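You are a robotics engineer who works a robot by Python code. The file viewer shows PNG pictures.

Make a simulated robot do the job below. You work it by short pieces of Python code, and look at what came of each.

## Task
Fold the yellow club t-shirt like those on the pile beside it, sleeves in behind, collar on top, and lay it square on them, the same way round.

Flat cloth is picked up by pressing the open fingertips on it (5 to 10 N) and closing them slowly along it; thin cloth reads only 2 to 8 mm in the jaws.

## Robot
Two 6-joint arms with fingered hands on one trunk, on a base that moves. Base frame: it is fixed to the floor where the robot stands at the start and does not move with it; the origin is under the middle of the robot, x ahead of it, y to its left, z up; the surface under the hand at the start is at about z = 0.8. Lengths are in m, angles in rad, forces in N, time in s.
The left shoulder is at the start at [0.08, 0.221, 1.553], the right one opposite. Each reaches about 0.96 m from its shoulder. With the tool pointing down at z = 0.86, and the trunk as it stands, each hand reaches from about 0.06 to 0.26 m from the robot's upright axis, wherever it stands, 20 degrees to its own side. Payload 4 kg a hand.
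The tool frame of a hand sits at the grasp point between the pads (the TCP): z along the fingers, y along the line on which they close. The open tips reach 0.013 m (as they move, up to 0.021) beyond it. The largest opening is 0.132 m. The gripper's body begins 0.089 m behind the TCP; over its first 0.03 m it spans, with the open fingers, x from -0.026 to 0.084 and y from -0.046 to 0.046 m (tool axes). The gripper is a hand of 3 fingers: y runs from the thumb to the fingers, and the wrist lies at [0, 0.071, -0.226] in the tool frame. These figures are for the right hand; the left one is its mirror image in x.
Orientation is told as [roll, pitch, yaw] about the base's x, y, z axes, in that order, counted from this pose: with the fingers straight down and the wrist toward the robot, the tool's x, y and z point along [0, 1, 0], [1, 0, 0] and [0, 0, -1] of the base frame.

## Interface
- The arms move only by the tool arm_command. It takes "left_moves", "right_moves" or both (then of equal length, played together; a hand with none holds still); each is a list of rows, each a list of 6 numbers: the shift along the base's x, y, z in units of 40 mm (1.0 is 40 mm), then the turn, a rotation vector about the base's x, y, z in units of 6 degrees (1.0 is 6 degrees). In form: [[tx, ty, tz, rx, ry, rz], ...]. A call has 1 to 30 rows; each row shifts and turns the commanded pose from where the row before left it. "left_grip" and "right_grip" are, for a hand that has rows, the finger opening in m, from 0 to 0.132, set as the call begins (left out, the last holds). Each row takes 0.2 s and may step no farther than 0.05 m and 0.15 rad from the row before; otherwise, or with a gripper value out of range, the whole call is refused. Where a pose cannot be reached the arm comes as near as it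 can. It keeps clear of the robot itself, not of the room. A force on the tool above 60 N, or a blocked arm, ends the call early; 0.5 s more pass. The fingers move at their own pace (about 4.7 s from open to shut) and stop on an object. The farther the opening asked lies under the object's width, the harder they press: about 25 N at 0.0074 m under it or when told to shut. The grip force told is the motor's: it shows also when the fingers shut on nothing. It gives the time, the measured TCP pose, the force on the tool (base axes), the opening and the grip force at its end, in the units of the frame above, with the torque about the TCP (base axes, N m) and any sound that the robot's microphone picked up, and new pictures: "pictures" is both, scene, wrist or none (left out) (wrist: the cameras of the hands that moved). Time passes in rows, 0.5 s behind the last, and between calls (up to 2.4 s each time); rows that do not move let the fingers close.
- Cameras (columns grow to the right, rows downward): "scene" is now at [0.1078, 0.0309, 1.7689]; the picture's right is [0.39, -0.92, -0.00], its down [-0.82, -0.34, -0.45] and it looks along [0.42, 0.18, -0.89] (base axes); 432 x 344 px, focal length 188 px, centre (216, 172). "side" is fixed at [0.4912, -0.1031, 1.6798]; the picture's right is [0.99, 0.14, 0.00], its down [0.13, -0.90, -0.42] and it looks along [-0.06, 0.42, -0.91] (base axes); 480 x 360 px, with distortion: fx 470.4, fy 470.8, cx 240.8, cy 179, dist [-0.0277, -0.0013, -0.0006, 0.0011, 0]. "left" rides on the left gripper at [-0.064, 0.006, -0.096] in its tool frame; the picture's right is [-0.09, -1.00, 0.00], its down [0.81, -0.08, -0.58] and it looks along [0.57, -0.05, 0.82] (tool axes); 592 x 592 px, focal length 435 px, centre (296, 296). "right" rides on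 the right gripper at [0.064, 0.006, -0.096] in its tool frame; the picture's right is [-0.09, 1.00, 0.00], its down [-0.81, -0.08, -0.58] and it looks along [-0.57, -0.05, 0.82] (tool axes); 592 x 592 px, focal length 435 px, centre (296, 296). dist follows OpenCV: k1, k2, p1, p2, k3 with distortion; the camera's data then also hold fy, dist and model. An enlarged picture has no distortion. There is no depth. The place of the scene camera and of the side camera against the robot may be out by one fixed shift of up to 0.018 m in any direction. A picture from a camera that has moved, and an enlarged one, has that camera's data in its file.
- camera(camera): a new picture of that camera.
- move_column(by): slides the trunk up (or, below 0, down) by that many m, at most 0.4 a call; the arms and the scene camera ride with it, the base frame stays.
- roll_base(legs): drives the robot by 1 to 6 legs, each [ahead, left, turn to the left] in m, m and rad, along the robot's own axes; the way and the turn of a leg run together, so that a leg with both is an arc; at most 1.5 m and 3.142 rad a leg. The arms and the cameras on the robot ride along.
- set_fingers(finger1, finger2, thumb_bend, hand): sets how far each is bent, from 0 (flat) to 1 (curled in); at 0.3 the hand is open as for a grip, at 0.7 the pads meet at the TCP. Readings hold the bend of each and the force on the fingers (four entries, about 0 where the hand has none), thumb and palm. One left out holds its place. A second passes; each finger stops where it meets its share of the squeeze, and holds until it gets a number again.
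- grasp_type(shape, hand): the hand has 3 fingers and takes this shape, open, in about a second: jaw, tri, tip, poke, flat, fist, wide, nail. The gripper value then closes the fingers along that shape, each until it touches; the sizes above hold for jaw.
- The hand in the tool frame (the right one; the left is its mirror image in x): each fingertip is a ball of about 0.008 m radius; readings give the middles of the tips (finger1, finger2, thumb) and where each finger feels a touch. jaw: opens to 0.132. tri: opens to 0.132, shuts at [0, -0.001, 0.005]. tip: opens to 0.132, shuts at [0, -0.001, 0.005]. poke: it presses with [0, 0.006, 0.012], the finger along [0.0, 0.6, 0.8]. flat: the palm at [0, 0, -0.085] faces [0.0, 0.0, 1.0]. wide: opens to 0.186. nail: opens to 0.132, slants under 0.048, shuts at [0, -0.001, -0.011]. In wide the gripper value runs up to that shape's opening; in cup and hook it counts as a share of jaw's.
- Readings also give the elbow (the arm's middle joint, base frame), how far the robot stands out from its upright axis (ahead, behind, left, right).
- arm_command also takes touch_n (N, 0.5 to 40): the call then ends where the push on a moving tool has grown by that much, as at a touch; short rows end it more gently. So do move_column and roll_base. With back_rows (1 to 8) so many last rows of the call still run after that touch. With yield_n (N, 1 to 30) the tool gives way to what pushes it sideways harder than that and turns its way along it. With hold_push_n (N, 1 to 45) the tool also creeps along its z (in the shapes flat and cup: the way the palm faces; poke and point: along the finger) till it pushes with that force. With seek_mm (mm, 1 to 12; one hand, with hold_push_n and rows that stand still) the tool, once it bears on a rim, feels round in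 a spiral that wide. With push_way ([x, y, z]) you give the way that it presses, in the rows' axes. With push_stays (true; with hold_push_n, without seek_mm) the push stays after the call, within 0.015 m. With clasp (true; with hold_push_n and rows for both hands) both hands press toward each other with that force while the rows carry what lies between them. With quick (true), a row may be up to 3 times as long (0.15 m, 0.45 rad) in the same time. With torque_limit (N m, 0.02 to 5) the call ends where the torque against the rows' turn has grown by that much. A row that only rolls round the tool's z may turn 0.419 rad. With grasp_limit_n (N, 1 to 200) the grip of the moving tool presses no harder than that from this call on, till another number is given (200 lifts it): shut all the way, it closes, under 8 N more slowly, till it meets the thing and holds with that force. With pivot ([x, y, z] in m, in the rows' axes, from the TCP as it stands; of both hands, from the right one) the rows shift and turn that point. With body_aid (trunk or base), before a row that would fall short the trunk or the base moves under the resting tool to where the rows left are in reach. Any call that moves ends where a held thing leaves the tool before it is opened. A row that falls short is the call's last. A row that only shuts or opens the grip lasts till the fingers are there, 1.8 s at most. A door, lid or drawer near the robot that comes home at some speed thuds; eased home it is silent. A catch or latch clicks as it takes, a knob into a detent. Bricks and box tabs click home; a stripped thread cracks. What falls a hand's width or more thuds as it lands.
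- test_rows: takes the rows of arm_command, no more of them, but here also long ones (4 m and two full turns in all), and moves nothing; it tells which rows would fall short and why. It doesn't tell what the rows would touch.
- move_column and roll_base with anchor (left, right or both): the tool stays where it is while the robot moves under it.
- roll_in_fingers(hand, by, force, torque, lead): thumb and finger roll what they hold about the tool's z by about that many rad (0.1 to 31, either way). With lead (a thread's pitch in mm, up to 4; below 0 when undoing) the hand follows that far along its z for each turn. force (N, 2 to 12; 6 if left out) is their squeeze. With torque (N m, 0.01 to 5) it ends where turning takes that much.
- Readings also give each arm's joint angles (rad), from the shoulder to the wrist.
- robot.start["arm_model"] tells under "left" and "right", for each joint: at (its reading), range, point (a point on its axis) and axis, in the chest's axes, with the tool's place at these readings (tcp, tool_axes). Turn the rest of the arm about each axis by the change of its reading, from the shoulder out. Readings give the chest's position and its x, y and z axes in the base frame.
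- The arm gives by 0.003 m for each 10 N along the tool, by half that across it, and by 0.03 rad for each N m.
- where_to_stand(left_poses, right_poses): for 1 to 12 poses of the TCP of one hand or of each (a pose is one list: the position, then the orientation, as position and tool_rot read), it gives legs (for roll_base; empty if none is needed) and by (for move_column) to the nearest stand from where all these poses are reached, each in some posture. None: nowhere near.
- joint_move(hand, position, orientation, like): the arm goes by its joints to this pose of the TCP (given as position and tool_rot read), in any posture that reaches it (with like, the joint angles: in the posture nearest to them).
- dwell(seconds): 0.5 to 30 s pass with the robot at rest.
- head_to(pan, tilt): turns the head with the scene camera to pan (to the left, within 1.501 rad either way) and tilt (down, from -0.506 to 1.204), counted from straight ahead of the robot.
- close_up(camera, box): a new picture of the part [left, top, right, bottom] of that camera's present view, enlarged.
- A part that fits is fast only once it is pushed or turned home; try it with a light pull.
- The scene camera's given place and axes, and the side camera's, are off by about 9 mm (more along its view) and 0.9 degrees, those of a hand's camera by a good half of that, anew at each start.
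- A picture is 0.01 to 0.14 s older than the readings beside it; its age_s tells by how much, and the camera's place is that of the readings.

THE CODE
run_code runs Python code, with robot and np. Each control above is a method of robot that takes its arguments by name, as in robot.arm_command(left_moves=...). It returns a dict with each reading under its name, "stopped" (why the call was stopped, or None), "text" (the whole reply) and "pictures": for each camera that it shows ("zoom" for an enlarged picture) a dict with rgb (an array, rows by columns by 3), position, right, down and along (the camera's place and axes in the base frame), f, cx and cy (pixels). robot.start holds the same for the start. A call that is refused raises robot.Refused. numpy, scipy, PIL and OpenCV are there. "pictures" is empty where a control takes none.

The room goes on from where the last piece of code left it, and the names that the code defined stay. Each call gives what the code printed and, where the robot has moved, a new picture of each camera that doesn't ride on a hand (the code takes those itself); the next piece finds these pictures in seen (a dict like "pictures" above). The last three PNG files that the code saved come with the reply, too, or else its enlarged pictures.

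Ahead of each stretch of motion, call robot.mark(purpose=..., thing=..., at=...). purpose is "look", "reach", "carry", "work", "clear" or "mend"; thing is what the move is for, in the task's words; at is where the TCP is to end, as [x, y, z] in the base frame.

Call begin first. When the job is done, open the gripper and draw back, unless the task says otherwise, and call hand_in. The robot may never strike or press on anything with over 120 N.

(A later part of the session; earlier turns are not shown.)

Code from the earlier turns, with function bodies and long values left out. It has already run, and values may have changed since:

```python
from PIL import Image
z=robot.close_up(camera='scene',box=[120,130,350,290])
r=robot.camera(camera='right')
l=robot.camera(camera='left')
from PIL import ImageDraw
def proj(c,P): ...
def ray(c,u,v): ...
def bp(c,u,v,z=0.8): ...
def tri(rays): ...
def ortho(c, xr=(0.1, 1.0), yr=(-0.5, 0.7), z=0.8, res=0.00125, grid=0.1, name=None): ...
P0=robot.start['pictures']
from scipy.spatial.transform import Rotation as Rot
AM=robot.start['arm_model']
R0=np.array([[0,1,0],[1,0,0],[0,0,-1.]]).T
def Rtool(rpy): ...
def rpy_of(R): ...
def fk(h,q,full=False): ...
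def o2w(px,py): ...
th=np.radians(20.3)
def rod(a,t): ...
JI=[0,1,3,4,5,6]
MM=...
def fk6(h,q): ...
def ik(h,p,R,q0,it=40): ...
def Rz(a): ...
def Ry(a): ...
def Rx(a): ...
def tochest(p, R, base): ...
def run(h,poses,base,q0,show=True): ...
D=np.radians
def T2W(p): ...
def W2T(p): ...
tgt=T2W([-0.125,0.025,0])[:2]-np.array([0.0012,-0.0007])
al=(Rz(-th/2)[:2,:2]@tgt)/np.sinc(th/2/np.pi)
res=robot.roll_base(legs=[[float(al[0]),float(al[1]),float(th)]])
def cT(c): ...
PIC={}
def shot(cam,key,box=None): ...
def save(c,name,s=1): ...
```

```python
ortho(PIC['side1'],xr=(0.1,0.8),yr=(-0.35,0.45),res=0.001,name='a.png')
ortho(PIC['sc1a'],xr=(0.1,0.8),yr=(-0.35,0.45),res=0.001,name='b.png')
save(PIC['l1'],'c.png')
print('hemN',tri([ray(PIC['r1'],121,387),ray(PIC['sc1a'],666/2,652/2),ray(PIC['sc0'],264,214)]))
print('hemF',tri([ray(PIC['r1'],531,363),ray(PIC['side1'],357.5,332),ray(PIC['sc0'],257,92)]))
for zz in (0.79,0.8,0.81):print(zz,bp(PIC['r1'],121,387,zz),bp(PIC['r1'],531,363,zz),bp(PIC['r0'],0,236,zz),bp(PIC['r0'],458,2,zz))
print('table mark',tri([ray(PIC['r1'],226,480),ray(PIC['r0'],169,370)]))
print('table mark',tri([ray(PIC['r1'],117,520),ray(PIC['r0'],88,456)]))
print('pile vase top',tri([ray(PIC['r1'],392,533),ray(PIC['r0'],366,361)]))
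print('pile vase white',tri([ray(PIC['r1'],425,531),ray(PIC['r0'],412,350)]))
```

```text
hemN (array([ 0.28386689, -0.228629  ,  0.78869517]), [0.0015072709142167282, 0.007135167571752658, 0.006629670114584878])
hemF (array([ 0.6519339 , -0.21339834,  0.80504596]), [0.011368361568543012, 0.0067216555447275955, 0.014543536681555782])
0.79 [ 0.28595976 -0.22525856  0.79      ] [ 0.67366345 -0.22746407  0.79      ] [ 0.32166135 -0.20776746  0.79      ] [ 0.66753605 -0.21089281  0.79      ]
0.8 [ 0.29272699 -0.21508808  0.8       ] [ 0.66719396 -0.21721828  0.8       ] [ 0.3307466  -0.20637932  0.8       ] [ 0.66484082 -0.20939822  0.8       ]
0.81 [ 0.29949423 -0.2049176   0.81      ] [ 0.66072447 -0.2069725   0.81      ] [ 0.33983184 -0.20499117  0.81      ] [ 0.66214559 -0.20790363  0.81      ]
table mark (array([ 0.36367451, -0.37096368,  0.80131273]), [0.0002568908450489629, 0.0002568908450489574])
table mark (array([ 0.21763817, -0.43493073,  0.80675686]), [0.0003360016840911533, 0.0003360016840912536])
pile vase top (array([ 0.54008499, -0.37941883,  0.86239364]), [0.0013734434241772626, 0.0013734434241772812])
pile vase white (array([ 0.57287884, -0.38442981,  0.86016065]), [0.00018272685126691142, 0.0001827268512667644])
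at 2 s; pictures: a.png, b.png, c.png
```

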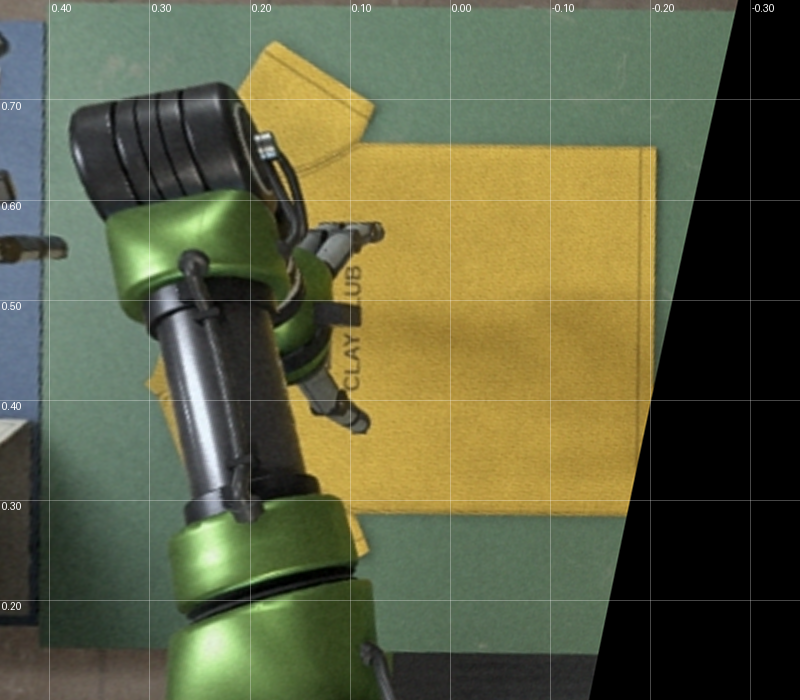

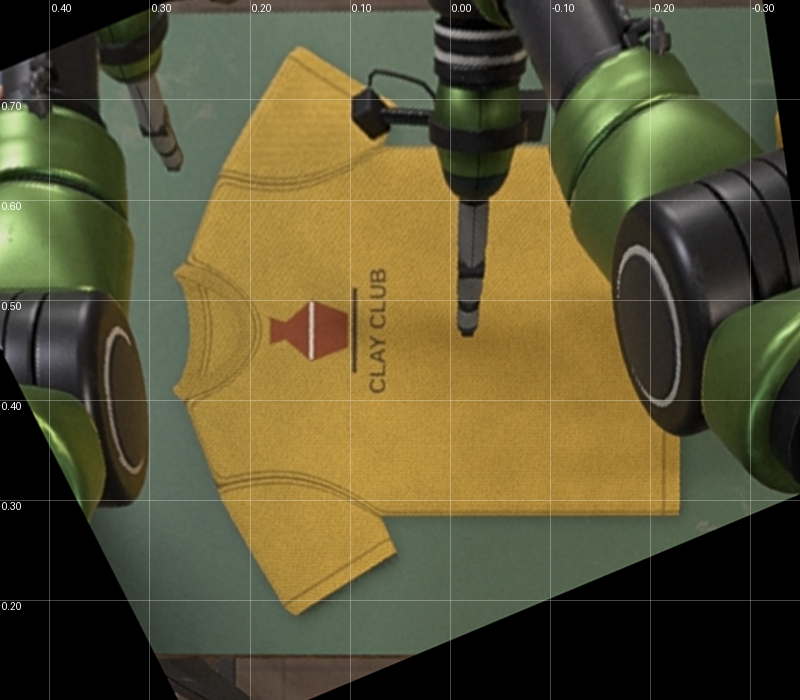

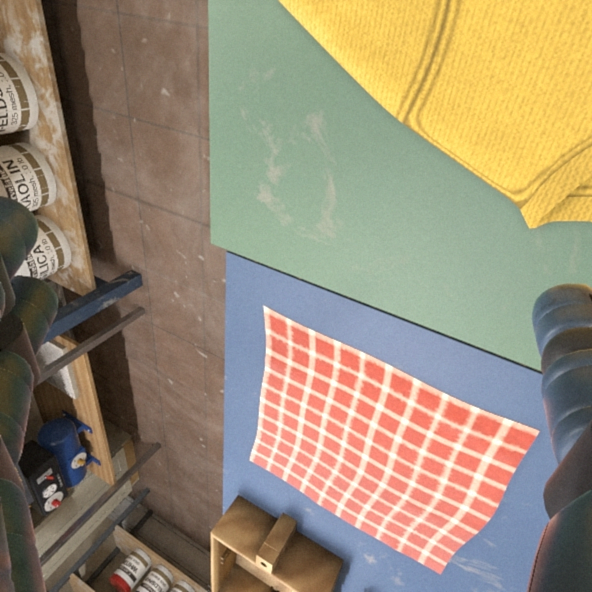

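```python
kw=dict(xr=(0.38,0.78),yr=(-0.58,-0.22),z=0.857,res=0.0008,grid=0.05)
ims=[ortho(PIC[k],**kw) for k in('r0','r1','sc1b')]
W=Image.new('RGB',(sum(i.size[0] for i in ims),ims[0].size[1]))
for i,m in enumerate(ims):W.paste(m,(i*ims[0].size[0],0))
W.save('a.png')
print(bp(PIC['l1'],531,227,0.802),bp(PIC['l1'],401,122,0.802))
shot('right','r1z',[290,400,570,592]);save(PIC['r1z'],'b.png',1.5)
```

```text
[0.53938236 0.29429716 0.802     ] [0.64034577 0.2473062  0.802     ]
at 2 s; pictures: a.png, b.png
```

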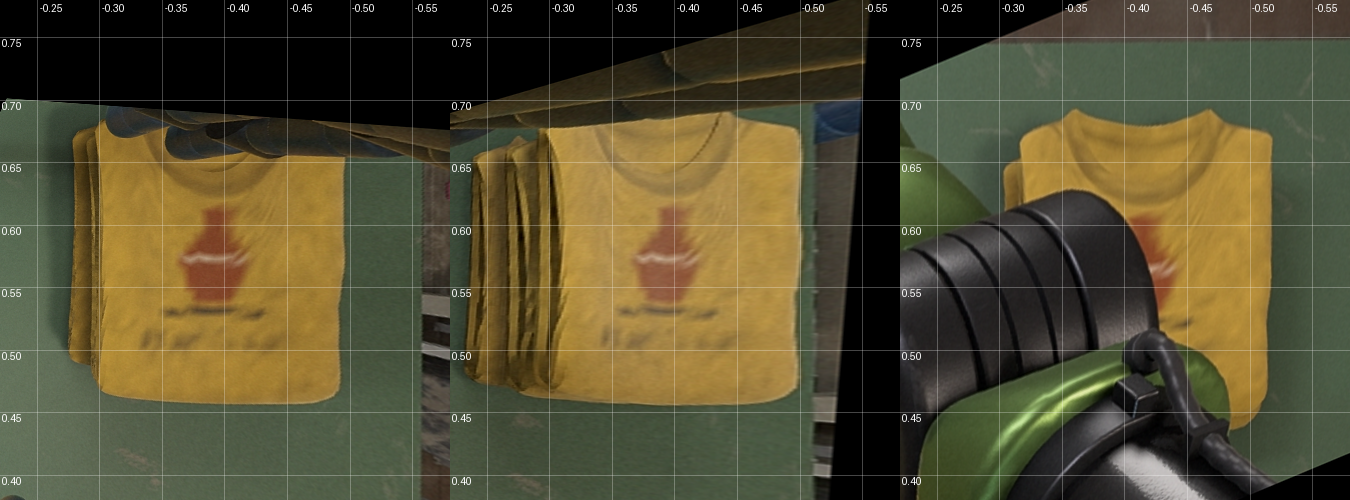

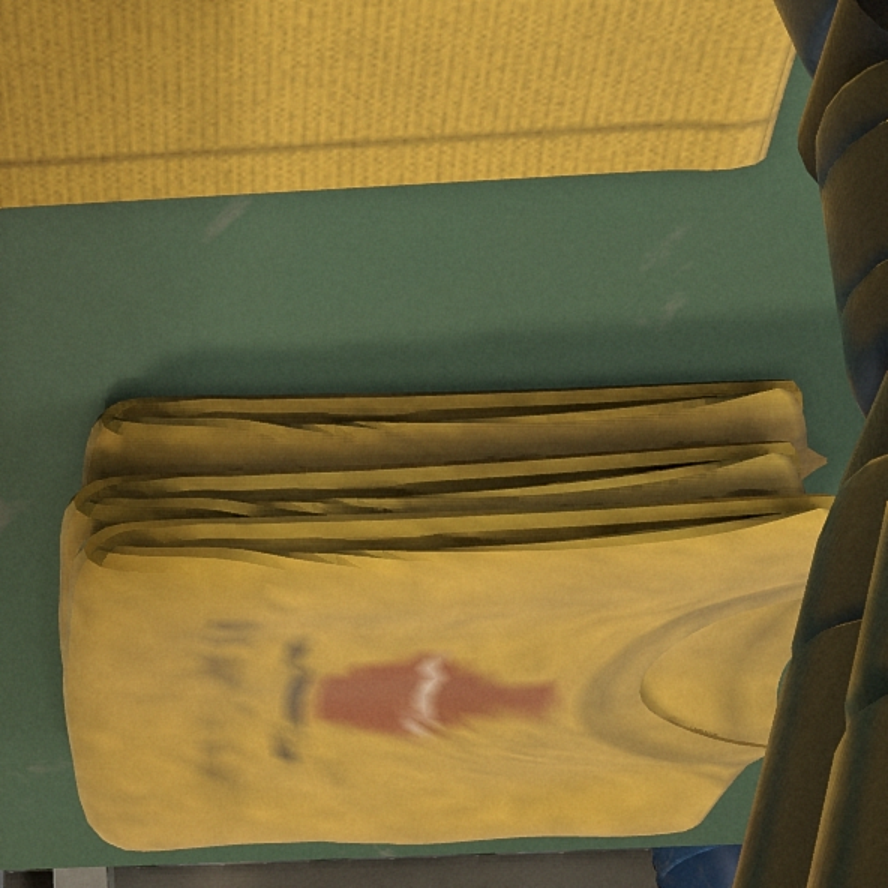

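```python
from scipy.interpolate import PchipInterpolator
from scipy.spatial.transform import Slerp
ST=res
def pose(h,s=None):
    s=s or ST
    return W2T(s[h+'_position']),Rz(-th)@Rtool(s[h+'_tool_rot'])
def ori(tilt=0,yaw=0,roll=0): return Rx(D(roll))@Ry(-D(tilt))@Rz(D(yaw))@R0
def rows_from(poses):
    out=[]
    for (p0,Ra),(p1,Rb) in zip(poses[:-1],poses[1:]):
        out.append(np.r_[T2W(p1-p0)/0.04,T2W(Rot.from_matrix(Rb@Ra.T).as_rotvec())/D(6)].round(4).tolist())
    return out
def spline(way,n,ease=0.6,knots=None):
    P=np.array([w[0] for w in way],float);Rs=Rot.from_matrix([w[1] for w in way])
    if knots is None:
        d=np.linalg.norm(np.diff(P,axis=0),axis=1)+0.1*np.array([(Rs[i+1]*Rs[i].inv()).magnitude() for i in range(len(way)-1)])+1e-6
        knots=np.r_[0,np.cumsum(d)]/d.sum()
    t=np.linspace(0,1,n+1);t=(1-ease)*t+ease*(0.5-0.5*np.cos(np.pi*t));t=np.clip(t,0,knots[-1])
    pp=PchipInterpolator(knots,P)(t);RR=Slerp(knots,Rs)(t).as_matrix()
    return list(zip(pp,RR))
def brief(s):
    print('t',s['clock'],'stopped',s['stopped'],'chest z',s['chest position'][2])
    for h in('left','right'):
        p,R=pose(h,s)
        print(h,p.round(4),'rpy',np.degrees(rpy_of(R)).round(1),'F',W2T(s[h+'_wrist_force']).round(1),'w',s[h+'_gripper_width'],'gf',s[h+'_gripper_force'],'ff',s[h+'_finger forces'],'q',s[h+'_joint angles'])
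def go(L=None,R=None,**kw):
    global ST
    a={}
    if L is not None:a['left_moves']=L
    if R is not None:a['right_moves']=R
    s=robot.arm_command(**a,**kw);ST=s;brief(s);return s
uF=0.378;vL=0.236;vR=-0.178
wl=[pose('left'),((uF,vL,0.875),ori(12))]
wr=[pose('right'),((0.43,-0.085,0.935),ori(12)),((uF,vR,0.875),ori(12))]
L=rows_from(spline(wl,11));R=rows_from(spline(wr,11))
print(robot.test_rows(left_moves=L,right_moves=R)['text'])
def seq(h,v): return rows_from([pose(h)]+[(np.array((u,v,zz)),ori(t)) for u,zz,t in[(uF,0.875,12),(uF,0.815,0),(0.39,0.95,28),(0.39,1.1,50),(0.39,1.21,60),(0.6,1.0,45),(0.38,0.82,30)]])
print(robot.test_rows(left_moves=seq('left',vL),right_moves=seq('right',vR))['text'])
```

```text
right hand would fall short: row 1, 2, 3, 4, 5, 6, 7, 8, 9, 11 (row 1: joint 5 at its end (1 is at the shoulder); short by 0.008 m and 0.017 rad; another posture of the arm reaches the last pose; with body_aid the robot looks for a place from which the rows are in reach)
left fingertips at the last pose, as now bent (base frame): [[0.344, 0.365, 0.888], [0.335, 0.388, 0.888], [0.203, 0.326, 0.857]]
right fingertips at the last pose, as now bent (base frame): [[0.478, -0.001, 0.888], [0.487, -0.023, 0.888], [0.346, -0.063, 0.857]]
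right hand would fall short: row 1, 2 (row 1: joint 5 at its end (1 is at the shoulder); short by 0.235 m and 0.209 rad; another posture of the arm reaches the last pose; with body_aid the robot looks for a place from which the rows are in reach)
left fingertips at the last pose, as now bent (base frame): [[0.339, 0.364, 0.855], [0.331, 0.386, 0.855], [0.213, 0.33, 0.781]]
right fingertips at the last pose, as now bent (base frame): [[0.474, -0.003, 0.855], [0.482, -0.025, 0.855], [0.357, -0.059, 0.781]]
at 2 s; pictures: scene, side
```

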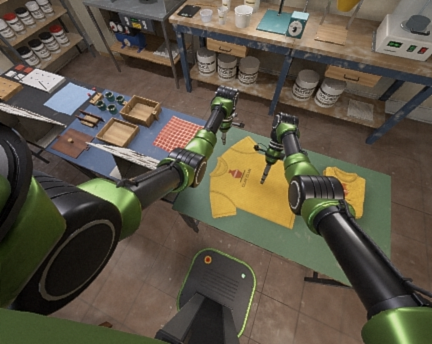

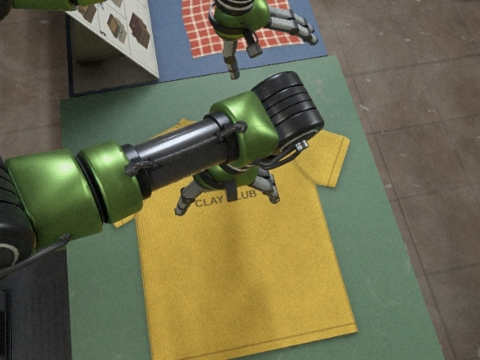

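```python
def baseT(s=None):
    s=s or ST;x,y,hd=s['robot x, y, heading'];p=W2T([x,y,0]);return (p[0],p[1],hd-th,s['chest position'][2])
def q6(h,s=None): return np.array((s or ST)[h+'_joint angles'])[JI]
wl=[pose('left'),((uF,vL,0.862),ori(15))]
wr=[pose('right'),((0.465,-0.02,0.972),ori(14)),((0.425,-0.10,0.925),ori(22)),((uF,vR,0.862),ori(15))]
pl=spline(wl,12);pr=spline(wr,12,ease=0.4)
run('right',pr,baseT(),q6('right'))
L=rows_from(pl);R=rows_from(pr);print(np.abs(np.array(R)).max(0))
print(robot.test_rows(left_moves=L,right_moves=R)['text'])
```

```text
right [0.477 0.009 0.986] [-0.34  0.87  0.41  0.23 -1.95  0.35] err 0.000 margin 0.06 elbow z 1.34
right [0.474 0.002 0.983] [-0.34  0.72  0.71  0.22 -2.01  0.37] err 0.007 margin 0.00 elbow z 1.30
right [ 0.47  -0.008  0.978] [-0.34  0.6   0.92  0.19 -2.01  0.38] err 0.010 margin 0.00 elbow z 1.27
right [ 0.464 -0.022  0.971] [-0.33  0.49  1.09  0.16 -2.01  0.36] err 0.000 margin 0.00 elbow z 1.24
right [ 0.456 -0.039  0.962] [-0.31  0.42  1.17  0.14 -1.99  0.34] err 0.000 margin 0.02 elbow z 1.23
right [ 0.446 -0.06   0.95 ] [-0.28  0.35  1.24  0.11 -1.96  0.3 ] err 0.000 margin 0.04 elbow z 1.22
right [ 0.435 -0.082  0.937] [-0.25  0.28  1.31  0.09 -1.93  0.26] err 0.000 margin 0.08 elbow z 1.20
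right [ 0.423 -0.103  0.923] [-0.21  0.22  1.35  0.07 -1.88  0.22] err 0.000 margin 0.12 elbow z 1.20
right [ 0.413 -0.122  0.909] [-0.17  0.2   1.33  0.06 -1.88  0.18] err 0.000 margin 0.13 elbow z 1.19
right [ 0.402 -0.14   0.895] [-0.14  0.19  1.31  0.05 -1.87  0.14] err 0.000 margin 0.13 elbow z 1.19
right [ 0.393 -0.155  0.883] [-0.1   0.18  1.28  0.04 -1.87  0.11] err 0.000 margin 0.14 elbow z 1.19
right [ 0.385 -0.168  0.871] [-0.08  0.18  1.26  0.03 -1.85  0.08] err 0.000 margin 0.15 elbow z 1.19
right [ 0.378 -0.178  0.862] [-0.05  0.17  1.23  0.02 -1.84  0.05] err 0.000 margin 0.16 elbow z 1.19
[0.0897 0.6213 0.3457 0.3147 0.8311 0.0019]
right hand would fall short: row 1, 2, 3, 4, 5, 6, 7 (row 1: joint 5 at its end (1 is at the shoulder); short by 0.008 m and 0.07 rad; another posture of the arm reaches the last pose; with body_aid the robot looks for a place from which the rows are in reach)
left fingertips at the last pose, as now bent (base frame): [[0.343, 0.365, 0.878], [0.335, 0.388, 0.878], [0.204, 0.327, 0.841]]
right fingertips at the last pose, as now bent (base frame): [[0.478, -0.001, 0.879], [0.486, -0.024, 0.879], [0.347, -0.063, 0.841]]
at 2 s; pictures: scene, side
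```

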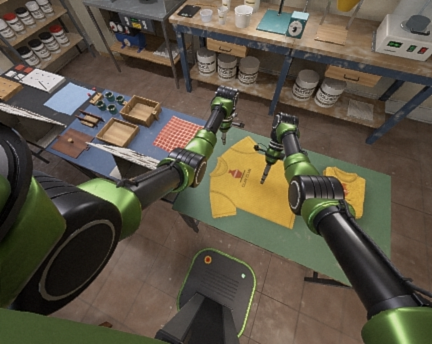

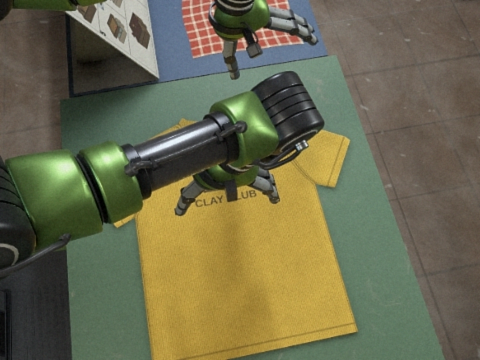

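```python
best=None
for t1,t2 in[(22,28),(24,33),(24,38)]:
    wr=[pose('right'),((0.472,-0.025,0.968),ori(t1)),((0.435,-0.10,0.92),ori(t2)),((uF,vR,0.86),ori(17))]
    pr=spline(wr,12,ease=0.0,knots=np.array([0,0.25,0.55,1.0]))
    R=rows_from(pr)
    L=rows_from(spline([pose('left'),((uF,vL,0.86),ori(17))],12))
    t=robot.test_rows(left_moves=L,right_moves=R)['text'];print(t1,t2,np.abs(np.array(R)).max(0),t.split('\n')[0])
    if 'short' not in t: best=(L,R);break
```

```text
22 28 [0.1511 0.6363 0.372  0.432  1.1502 0.0022] right hand would fall short: row 1, 2, 3, 4, 5, 6, 8 (row 1: joint 5 at its end (1 is at the shoulder); short by 0.009 m and 0.122 rad; another posture of the arm reaches the last pose; with body_aid the robot looks for a place from which the rows are in reach)
24 33 [0.1511 0.6363 0.372  0.4705 1.2544 0.0023] right hand would fall short: row 1, 2, 3, 4, 5, 6, 7, 12 (row 1: joint 5 at its end (1 is at the shoulder); short by 0.009 m and 0.122 rad; another posture of the arm reaches the last pose; with body_aid the robot looks for a place from which the rows are in reach)
24 38 [0.1511 0.6363 0.372  0.4705 1.2544 0.0023] right hand would fall short: row 1, 2, 3, 4, 5, 6, 7, 11, 12 (row 1: joint 5 at its end (1 is at the shoulder); short by 0.009 m and 0.122 rad; another posture of the arm reaches the last pose; with body_aid the robot looks for a place from which the rows are in reach)
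at 2 s; pictures: scene, side
```

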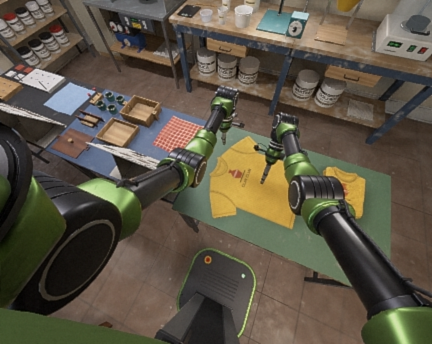

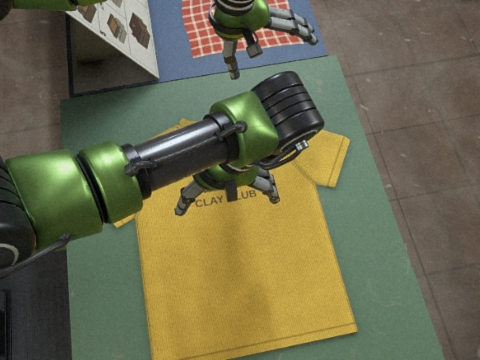

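```python
best=None
for w1,w2 in[(((0.476,-0.012,0.935),ori(5)),((0.445,-0.085,0.885),ori(14))),(((0.48,-0.005,0.925),ori(4)),((0.45,-0.08,0.878),ori(13)))]:
    wr=[pose('right'),w1,w2,((uF,vR,0.86),ori(15))]
    pr=spline(wr,12,ease=0.4)
    print([round(o[2],2) for o in run('right',pr,baseT(),q6('right'),show=False)])
    R=rows_from(pr)
    L=rows_from(spline([pose('left'),((uF,vL,0.86),ori(15))],12))
    t=robot.test_rows(left_moves=L,right_moves=R)['text'];print(np.abs(np.array(R)).max(0),t.split('\n')[0])
    if 'short' not in t: best=(L,R);break
```

```text
[np.float64(0.06), np.float64(0.11), np.float64(0.16), np.float64(0.2), np.float64(0.2), np.float64(0.19), np.float64(0.19), np.float64(0.2), np.float64(0.2), np.float64(0.19), np.float64(0.18), np.float64(0.18), np.float64(0.17)]
[0.1728 0.6138 0.4266 0.1415 0.3826 0.0014] every row is in reach
at 2 s; pictures: scene, side
```

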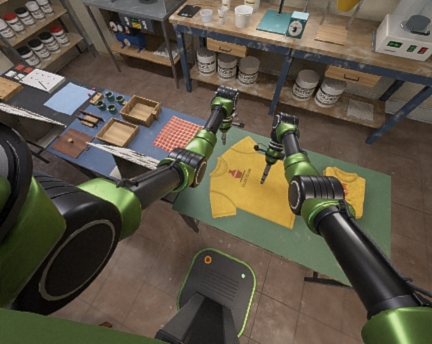

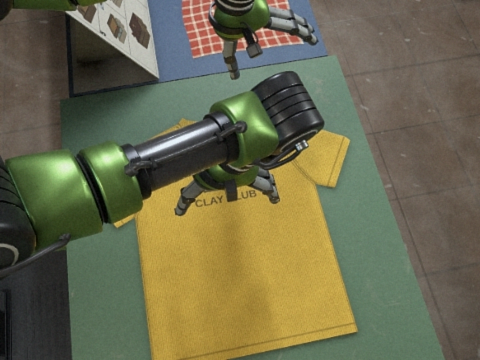

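```python
robot.mark(purpose='reach',thing='yellow club t-shirt',at=T2W([uF,vL,0.82]).round(3).tolist())
s=go(*best,left_grip=0.05,right_grip=0.05,pictures='wrist')
print(s['left_fingertips'],s['right_fingertips'])
shot('left','l2');shot('right','r2')
def pair(a,b,name):
    A=a if isinstance(a,Image.Image) else Image.fromarray(a['rgb']);B=b if isinstance(b,Image.Image) else Image.fromarray(b['rgb'])
    W=Image.new('RGB',(A.size[0]+B.size[0],max(A.size[1],B.size[1])));W.paste(A,(0,0));W.paste(B,(A.size[0],0));W.save(name)
pair(PIC['l2'],PIC['r2'],'a.png')
pair(ortho(PIC['l2'],xr=(0.25,0.55),yr=(0.1,0.36),z=0.802,res=0.0005,grid=0.02),ortho(PIC['r2'],xr=(0.25,0.55),yr=(-0.3,-0.04),z=0.802,res=0.0005,grid=0.02),'b.png')
```

```text
t 6.1 stopped None chest z 1.5532
left [0.3756 0.2358 0.8619] rpy [  0.2 -15.   -0.2] F [ 0.5 -0.1 -0.2] w 0.05 gf 0.1 ff [0.0, 0.0, 0.1, 0.0, 0.0, 0.0] q [-0.026, 0.161, 0.0, 1.257, 0.007, -1.85, 0.026]
right [ 0.3752 -0.1793  0.8617] rpy [ -0.  -15.2   0.1] F [-0.4 -0.5  0.1] w 0.0511 gf 0.0 ff [0.0, 0.0, 0.0, 0.1, 0.0, 0.1] q [-0.037, 0.159, 0.0, 1.258, 0.016, -1.848, 0.035]
[[-0.0117, 0.0333, 0.0049], [0.0118, 0.0329, 0.005], [0.0004, -0.0338, 0.0041]] [[0.0126, 0.0341, 0.0048], [-0.0111, 0.0333, 0.0051], [0.0, -0.0336, 0.0047]]
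at 6 s; pictures: scene, side, a.png, b.png
```

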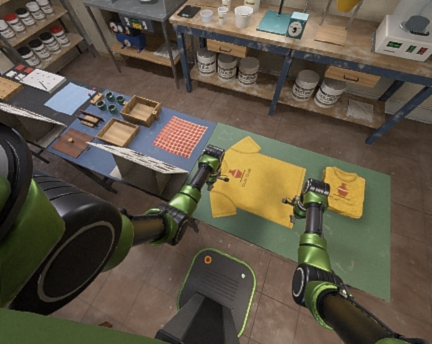

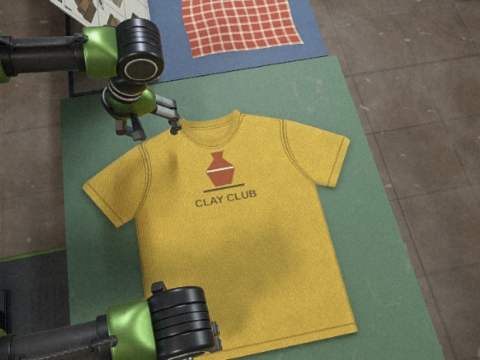

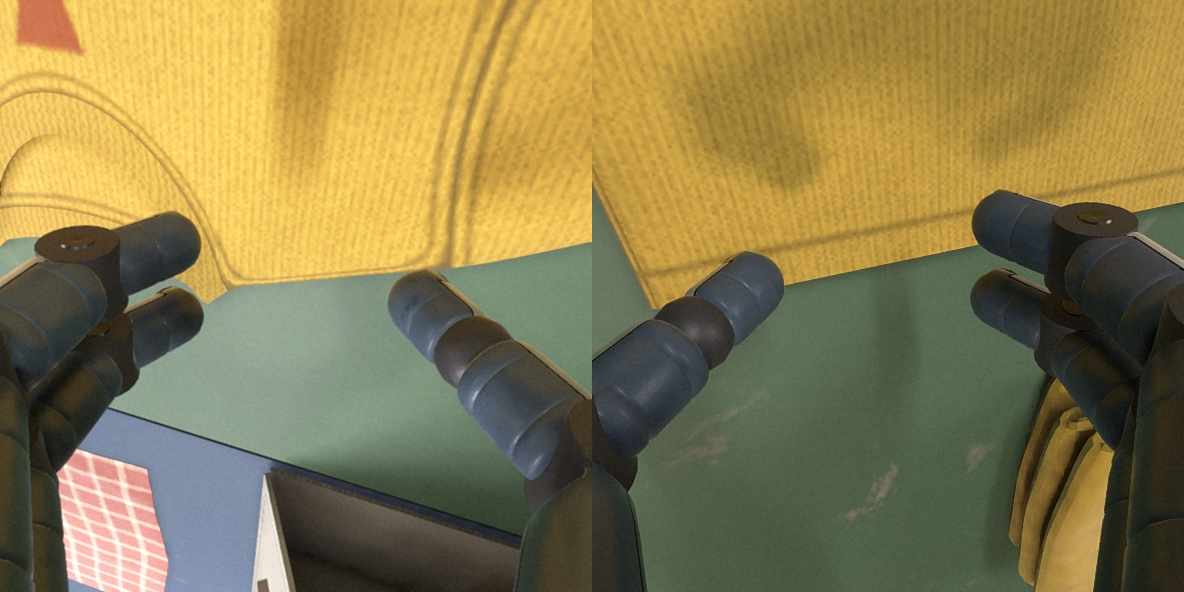

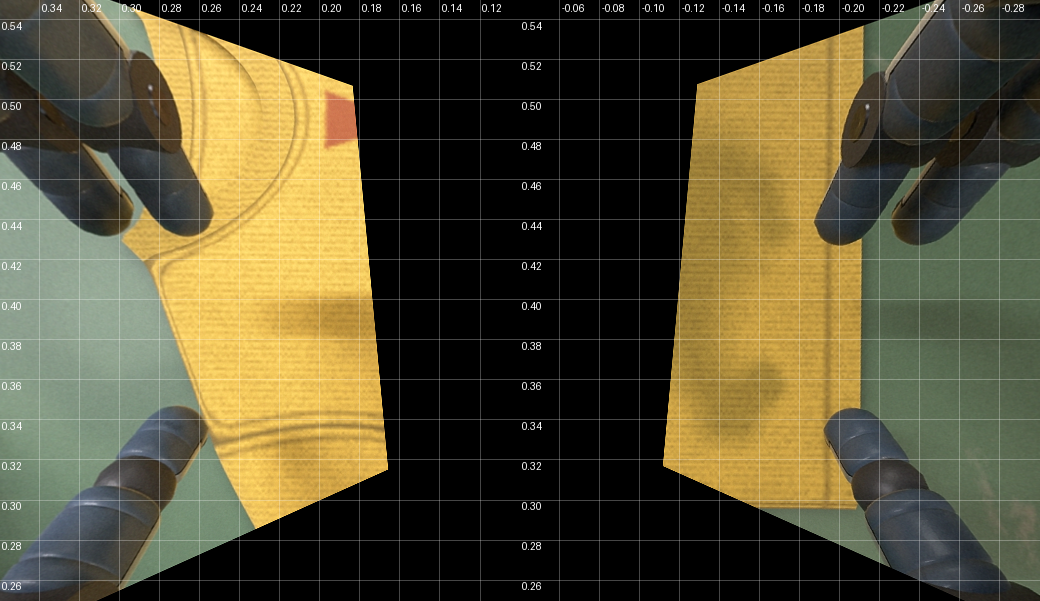

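```python
def tips(h,s=None):
    s=s or ST;p,R=pose(h,s);return np.array([p+R@np.array(t) for t in s[h+'_fingertips']])
def overlay(c,h,s=None,k=2):
    I=Image.fromarray(c['rgb']).resize((c['rgb'].shape[1]*k,c['rgb'].shape[0]*k),Image.BICUBIC);Dd=ImageDraw.Draw(I)
    uv,zz=proj(c,tips(h,s))
    for (a,b),d in zip(uv,zz):
        rr=c['f']*0.008/d;Dd.ellipse([(a-rr)*k,(b-rr)*k,(a+rr)*k,(b+rr)*k],outline=(255,0,0))
    print(h,uv.round(1),(c['f']*0.008/zz).round(1))
    return I
overlay(PIC['l2'],'left').crop((200,300,1000,800)).save('a.png');overlay(PIC['r2'],'right').crop((200,300,1000,800)).save('b.png')
shot('side','side2z',[90,70,210,160]);overlay(PIC['side2z'],'left').save('c.png')
```

```text
left [[171.1 225.7]
 [178.3 298.6]
 [412.6 285.8]] [30.7 27.4 28.2]
right [[420.1 220. ]
 [411.1 295.5]
 [172.  281.6]] [31.4 27.9 28.6]
left [[367.  258.9]
 [359.2 220.1]
 [241.2 278. ]] [15.9 15.7 15.6]
at 6 s; pictures: a.png, b.png, c.png
```

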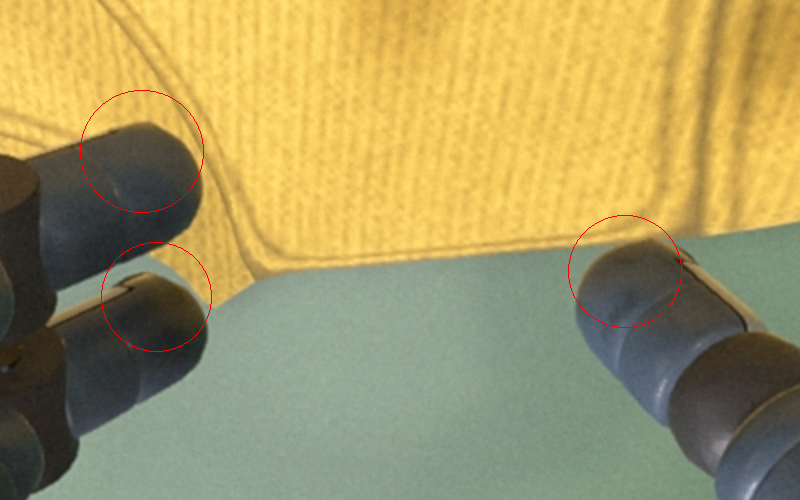

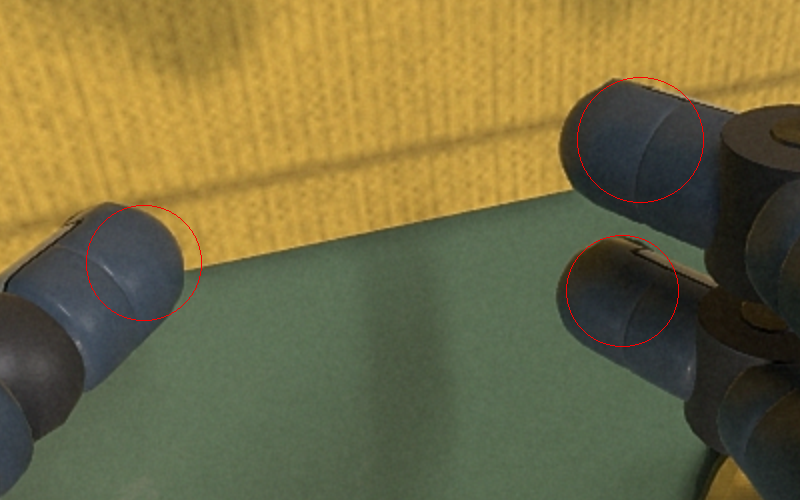

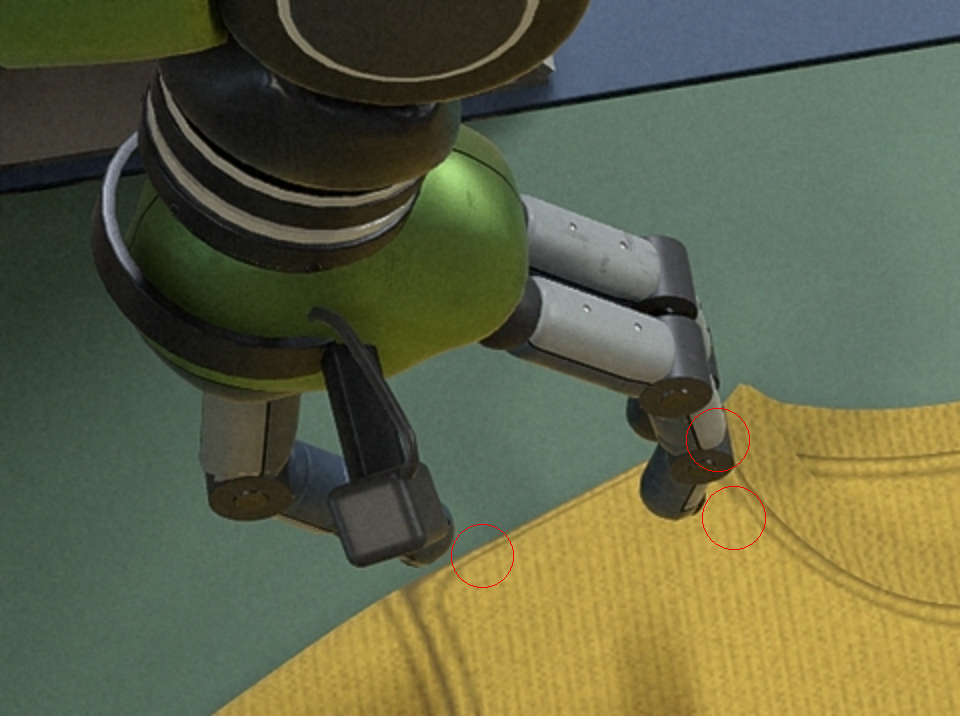

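```python
uF=0.387;vL=0.239;vR=-0.180
L=rows_from(spline([pose('left'),((uF,vL,0.822),ori(0))],6));R=rows_from(spline([pose('right'),((uF,vR,0.822),ori(0))],6))
t=robot.test_rows(left_moves=L,right_moves=R)['text'];print(t.split('\n')[0])
Z=[0,0,0,0,0,0]
if 'short' not in t:
    robot.mark(purpose='reach',thing='yellow club t-shirt',at=T2W([uF,vL,0.815]).round(3).tolist())
    s=go(L,R)
    if s['stopped'] is None:
        s=go([Z]*5,[Z]*5,hold_push_n=7)
        print(s['text'])
        shot('left','l3');shot('right','r3');pair(PIC['l3'],PIC['r3'],'a.png')
```

```text
every row is in reach
t 8.6 stopped None chest z 1.5532
left [0.3874 0.2388 0.8217] rpy [-0.1 -0.3  0.4] F [ 0.5  0.1 -0.6] w 0.05 gf 0.0 ff [0.0, 0.1, 0.0, 0.0, 0.0, 0.0] q [-0.014, 0.515, 0.0, 0.559, 0.016, -1.765, 0.017]
right [ 0.3864 -0.1801  0.8221] rpy [0.2 0.3 0.1] F [0.1 0.7 1.7] w 0.0511 gf 0.0 ff [0.0, 0.1, 0.1, 0.0, 0.0, 0.0] q [-0.03, 0.527, 0.0, 0.536, 0.019, -1.765, 0.023]
t 10.2 stopped None chest z 1.5533
left [0.3891 0.2384 0.8155] rpy [ 0.  -0.1  0.4] F [-0.   0.8  9.7] w 0.05 gf 0.0 ff [0.0, 0.1, 0.1, 0.0, 0.0, 0.1] q [-0.014, 0.581, 0.0, 0.414, 0.014, -1.689, 0.017]
right [ 0.3868 -0.1799  0.8169] rpy [0.2 0.2 0.1] F [-0.7 -0.2  1.4] w 0.0511 gf 0.1 ff [0.0, 0.0, 0.0, 0.0, 0.0, 0.0] q [-0.03, 0.565, 0.0, 0.445, 0.019, -1.712, 0.021]
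clock: 10.2
left_position: [0.2822, 0.3586, 0.8155]
left_tool_rot: [0.0, -0.002, 0.361]
left_wrist_force: [-0.3, 0.7, 9.7]
left_mean force: [0.09, 0.14, 4.64]
left_moment: [0.03, 0.09, 0.07]
left_gripper_width: 0.05
left_gripper_force: 0.0
left_shape: jaw
left_bend: [0.55, 0.55, 0.55]
left_finger forces: [0.0, 0.1, 0.1, 0.0, 0.0, 0.1]
left_fingertips: [[-0.0119, 0.0314, 0.0047], [0.0121, 0.0321, 0.0048], [0.0001, -0.0346, 0.0041]]
left_joint angles: [-0.014, 0.581, 0.0, 0.414, 0.014, -1.689, 0.017]
left_elbow: [0.095, 0.294, 1.261]
right_position: [0.4252, -0.0345, 0.8169]
right_tool_rot: [0.004, 0.004, 0.356]
right_wrist_force: [-0.6, -0.4, 1.4]
right_mean force: [-0.54, -0.03, 0.96]
right_moment: [0.04, -0.12, -0.01]
right_gripper_width: 0.0511
right_gripper_force: 0.1
right_shape: jaw
right_bend: [0.55, 0.55, 0.54]
right_finger forces: [0.0, 0.0, 0.0, 0.0, 0.0, 0.0]
right_fingertips: [[0.0126, 0.0341, 0.0048], [-0.0111, 0.0333, 0.0051], [0.0, -0.0336, 0.0047]]
right_joint angles: [-0.03, 0.565, 0.0, 0.445, 0.019, -1.712, 0.021]
right_elbow: [0.24, -0.112, 1.257]
left joints allow a turn about the tool's z of: [2.967, -2.967]
right joints allow a turn about the tool's z of: [2.967, -2.967]
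trunk travel left (down, up): [-0.806, 0.034]
robot x, y, heading: [-0.1272, -0.0236, 0.352]
stands out: [0.64, 0.29, 0.29, 0.3]
chest position: [-0.1242, -0.0187, 1.5533]
chest axes: [[0.938, 0.3467, -0.0023], [-0.3467, 0.938, 0.0002], [0.0022, 0.0006, 1.0]]
head pan, tilt: [0.396, 1.098]
at 10 s; pictures: scene, side, a.png
```

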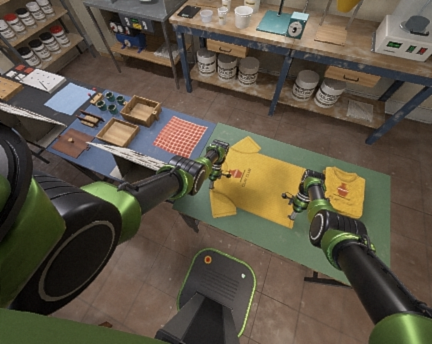

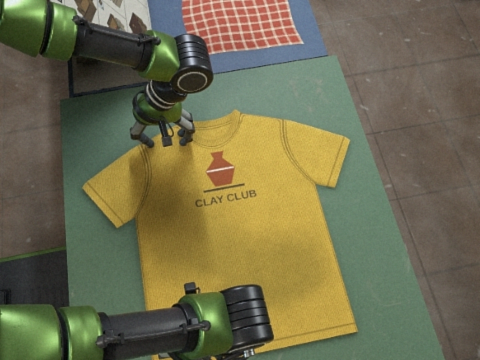

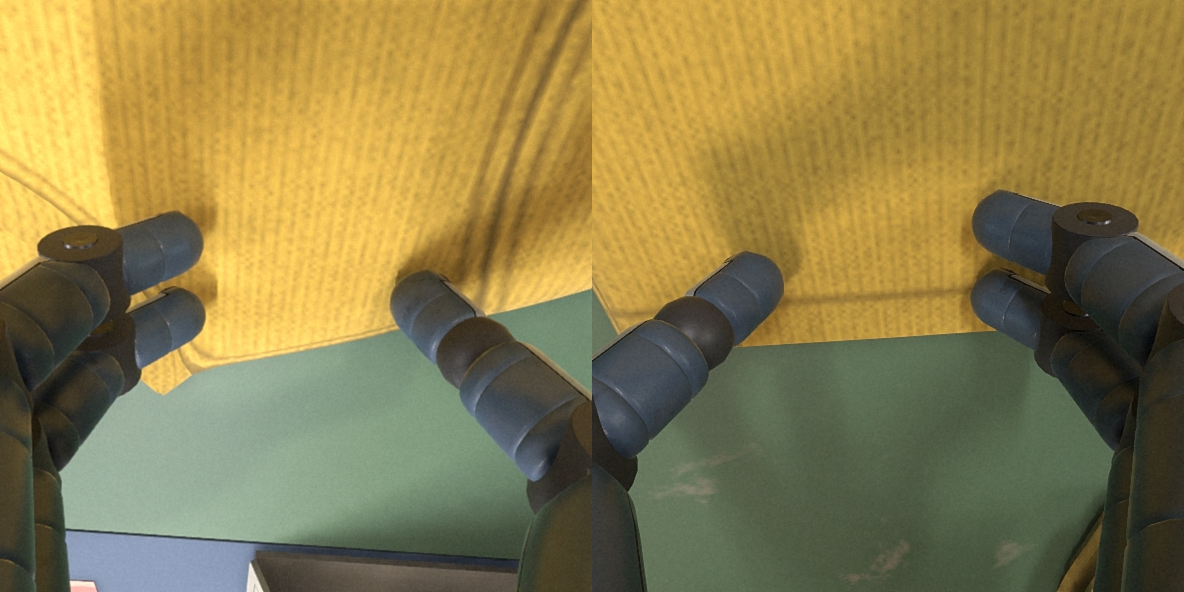

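```python
robot.mark(purpose='work',thing='yellow club t-shirt',at=T2W([uF,vL,0.815]).round(3).tolist())
s=go([Z]*4,[Z]*4,hold_push_n=7)
print(s['left_mean force'],s['right_mean force'])
if s['stopped'] is None and min(s['left_wrist_force'][2],s['right_wrist_force'][2])>4.5:
    s=go([Z]*12,[Z]*12,hold_push_n=7,left_grip=0.0,right_grip=0.0)
    print(s['left_fingertips'],s['right_fingertips'])
shot('left','l4');shot('right','r4');pair(PIC['l4'],PIC['r4'],'a.png')
shot('side','side4z',[60,80,380,360]);save(PIC['side4z'],'b.png',2)
```

```text
t 11.7 stopped None chest z 1.5534
left [0.3885 0.2384 0.8156] rpy [ 0.  -0.2  0.4] F [-1.1 -0.3  7.5] w 0.05 gf 0.1 ff [0.0, 0.0, 0.1, 0.0, 0.0, 0.0] q [-0.014, 0.583, 0.0, 0.41, 0.014, -1.686, 0.017]
right [ 0.3877 -0.1797  0.8164] rpy [0.1 0.  0.1] F [-1.4 -0.7  9. ] w 0.0485 gf 0.0 ff [0.0, 0.1, 0.0, 0.1, 0.0, 0.0] q [-0.03, 0.581, 0.0, 0.414, 0.021, -1.693, 0.023]
[-0.74, 0.16, 7.42] [-0.7, -1.19, 6.68]
t 17.9 stopped None chest z 1.5532
left [0.3896 0.2383 0.8155] rpy [-0.1 -0.2  0.4] F [0.2 0.6 7.6] w 0.0026 gf 24.6 ff [0.1, 0.1, 0.0, 0.1, 0.1, 0.1] q [-0.014, 0.581, 0.0, 0.414, 0.014, -1.688, 0.017]
right [ 0.3882 -0.1794  0.8168] rpy [0.1 0.1 0.1] F [0.3 0.6 5.4] w 0.0 gf 24.6 ff [0.0, 0.0, 0.0, 0.0, 0.0, 0.1] q [-0.031, 0.574, 0.0, 0.431, 0.019, -1.702, 0.023]
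[[-0.0121, 0.0061, 0.0052], [0.0118, 0.0071, 0.0047], [-0.0006, -0.0121, 0.0042]] [[0.0116, 0.007, 0.006], [-0.0117, 0.0078, 0.0055], [-0.0003, -0.0081, 0.0034]]
at 18 s; pictures: scene, side, a.png, b.png
```

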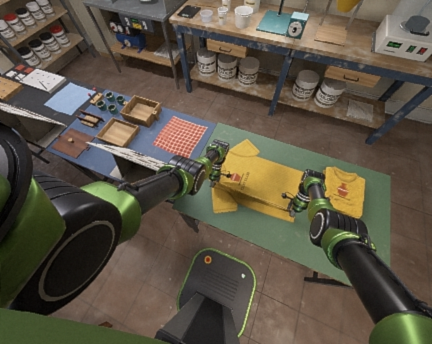

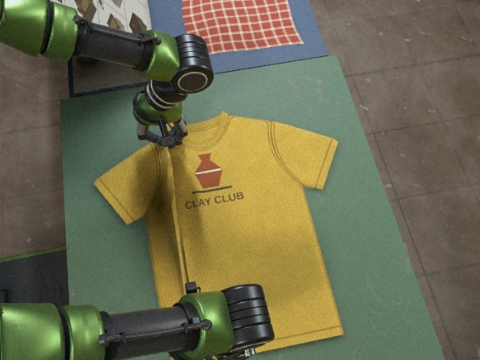

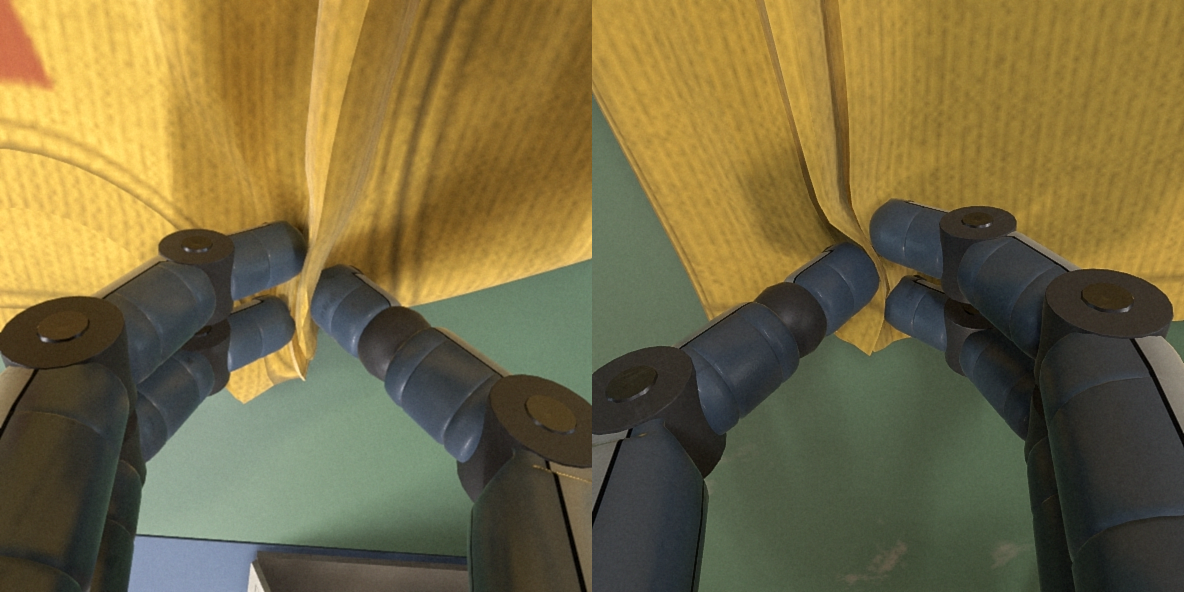

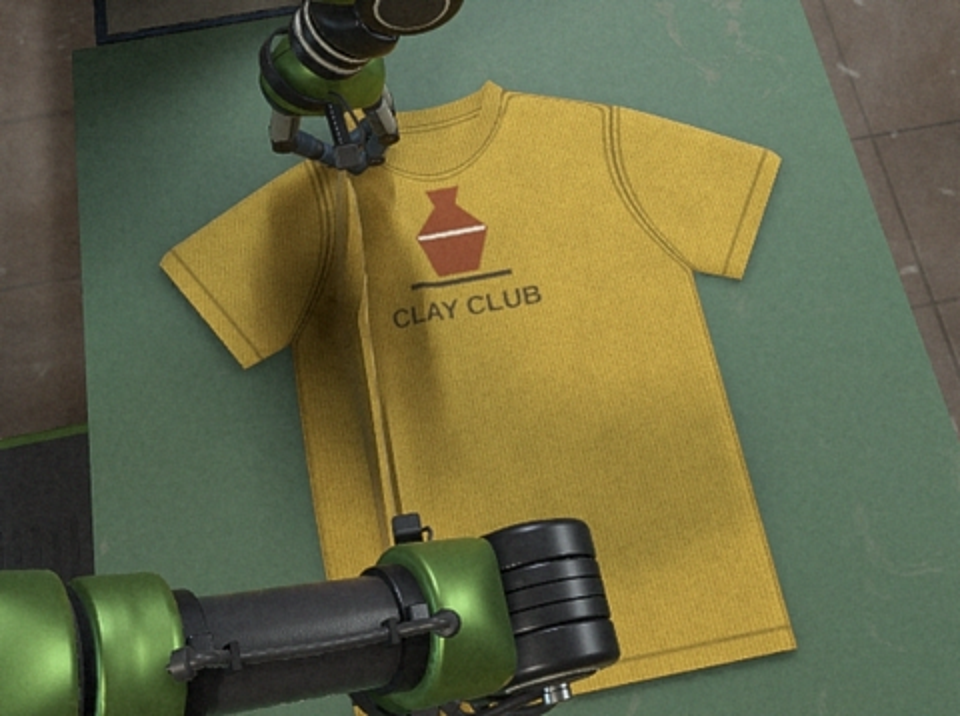

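```python
for zz in(0.85,0.9,0.95,1.0,1.05,1.1,1.15,1.18):
    row=[]
    for u in(0.39,0.42,0.45,0.5,0.55,0.6):
        q=MM['left']['at']
        for t in range(0,80,3):
            q,e,mg=ik('left',*tochest((u,vL,zz),ori(t),baseT()),[0,0.2,1.3,0,-1.7,0])
            if e<1e-3 and mg>0.12 and q[2]>0.45:break
        row.append(t)
    print(zz,row)
```

```text
0.85 [6, 3, 9, 21, 33, 78]
0.9 [21, 18, 15, 9, 21, 36]
0.95 [30, 30, 27, 24, 15, 27]
1.0 [39, 36, 36, 33, 27, 21]
1.05 [45, 45, 45, 42, 39, 30]
1.1 [51, 51, 51, 48, 45, 42]
1.15 [57, 57, 57, 57, 54, 51]
1.18 [60, 60, 60, 60, 57, 54]
at 18 s; pictures: none, as the robot has not moved
```

```python
def both(way,n,ease=0.6,dl=0,dr=0,knots=None):
    L=rows_from(spline([pose('left')]+[((u,vL+dl,zz),ori(t)) for u,zz,t in way],n,ease,knots))
    R=rows_from(spline([pose('right')]+[((u,vR+dr,zz),ori(t)) for u,zz,t in way],n,ease,knots))
    t=robot.test_rows(left_moves=L,right_moves=R)['text'];ok='short' not in t
    print(t.split('\n')[0] if ok else t,np.abs(np.array(L)).max(0))
    return L,R,ok
def views(k,sbox=[40,40,400,360],cbox=[175,110,345,250]):
    shot('left','l'+k);shot('right','r'+k);pair(PIC['l'+k],PIC['r'+k],'a.png')
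    shot('side','side'+k,sbox);save(PIC['side'+k],'b.png',2)
    shot('scene','sc'+k,cbox);save(PIC['sc'+k],'c.png',2)
L,R,ok=both([(0.395,0.85,6),(0.405,0.90,21),(0.415,0.95,32),(0.42,1.0,41)],14)
if ok:
    robot.mark(purpose='work',thing='yellow club t-shirt',at=T2W([0.42,vL,1.0]).round(3).tolist())
    s=go(L,R);views('5')
```

```text
every row is in reach [0.0891 0.033  0.4315 0.2672 0.7223 0.0232]
t 21.3 stopped None chest z 1.5532
left [0.4174 0.2392 0.9986] rpy [  0.1 -40.6  -0.1] F [-0.  -0.6 -0.7] w 0.0026 gf 24.9 ff [0.0, 0.1, 0.1, 0.1, 0.0, 0.1] q [-0.019, -0.03, 0.0, 1.826, -0.002, -1.784, 0.019]
right [ 0.4185 -0.1805  0.9993] rpy [ -0.  -41.1   0.1] F [-1.1 -0.6 -2.1] w 0.0 gf 25.0 ff [0.1, 0.1, 0.0, 0.0, 0.1, 0.0] q [-0.04, -0.031, 0.0, 1.827, -0.002, -1.775, 0.038]
at 22 s; pictures: scene, side, a.png, b.png, c.png
```

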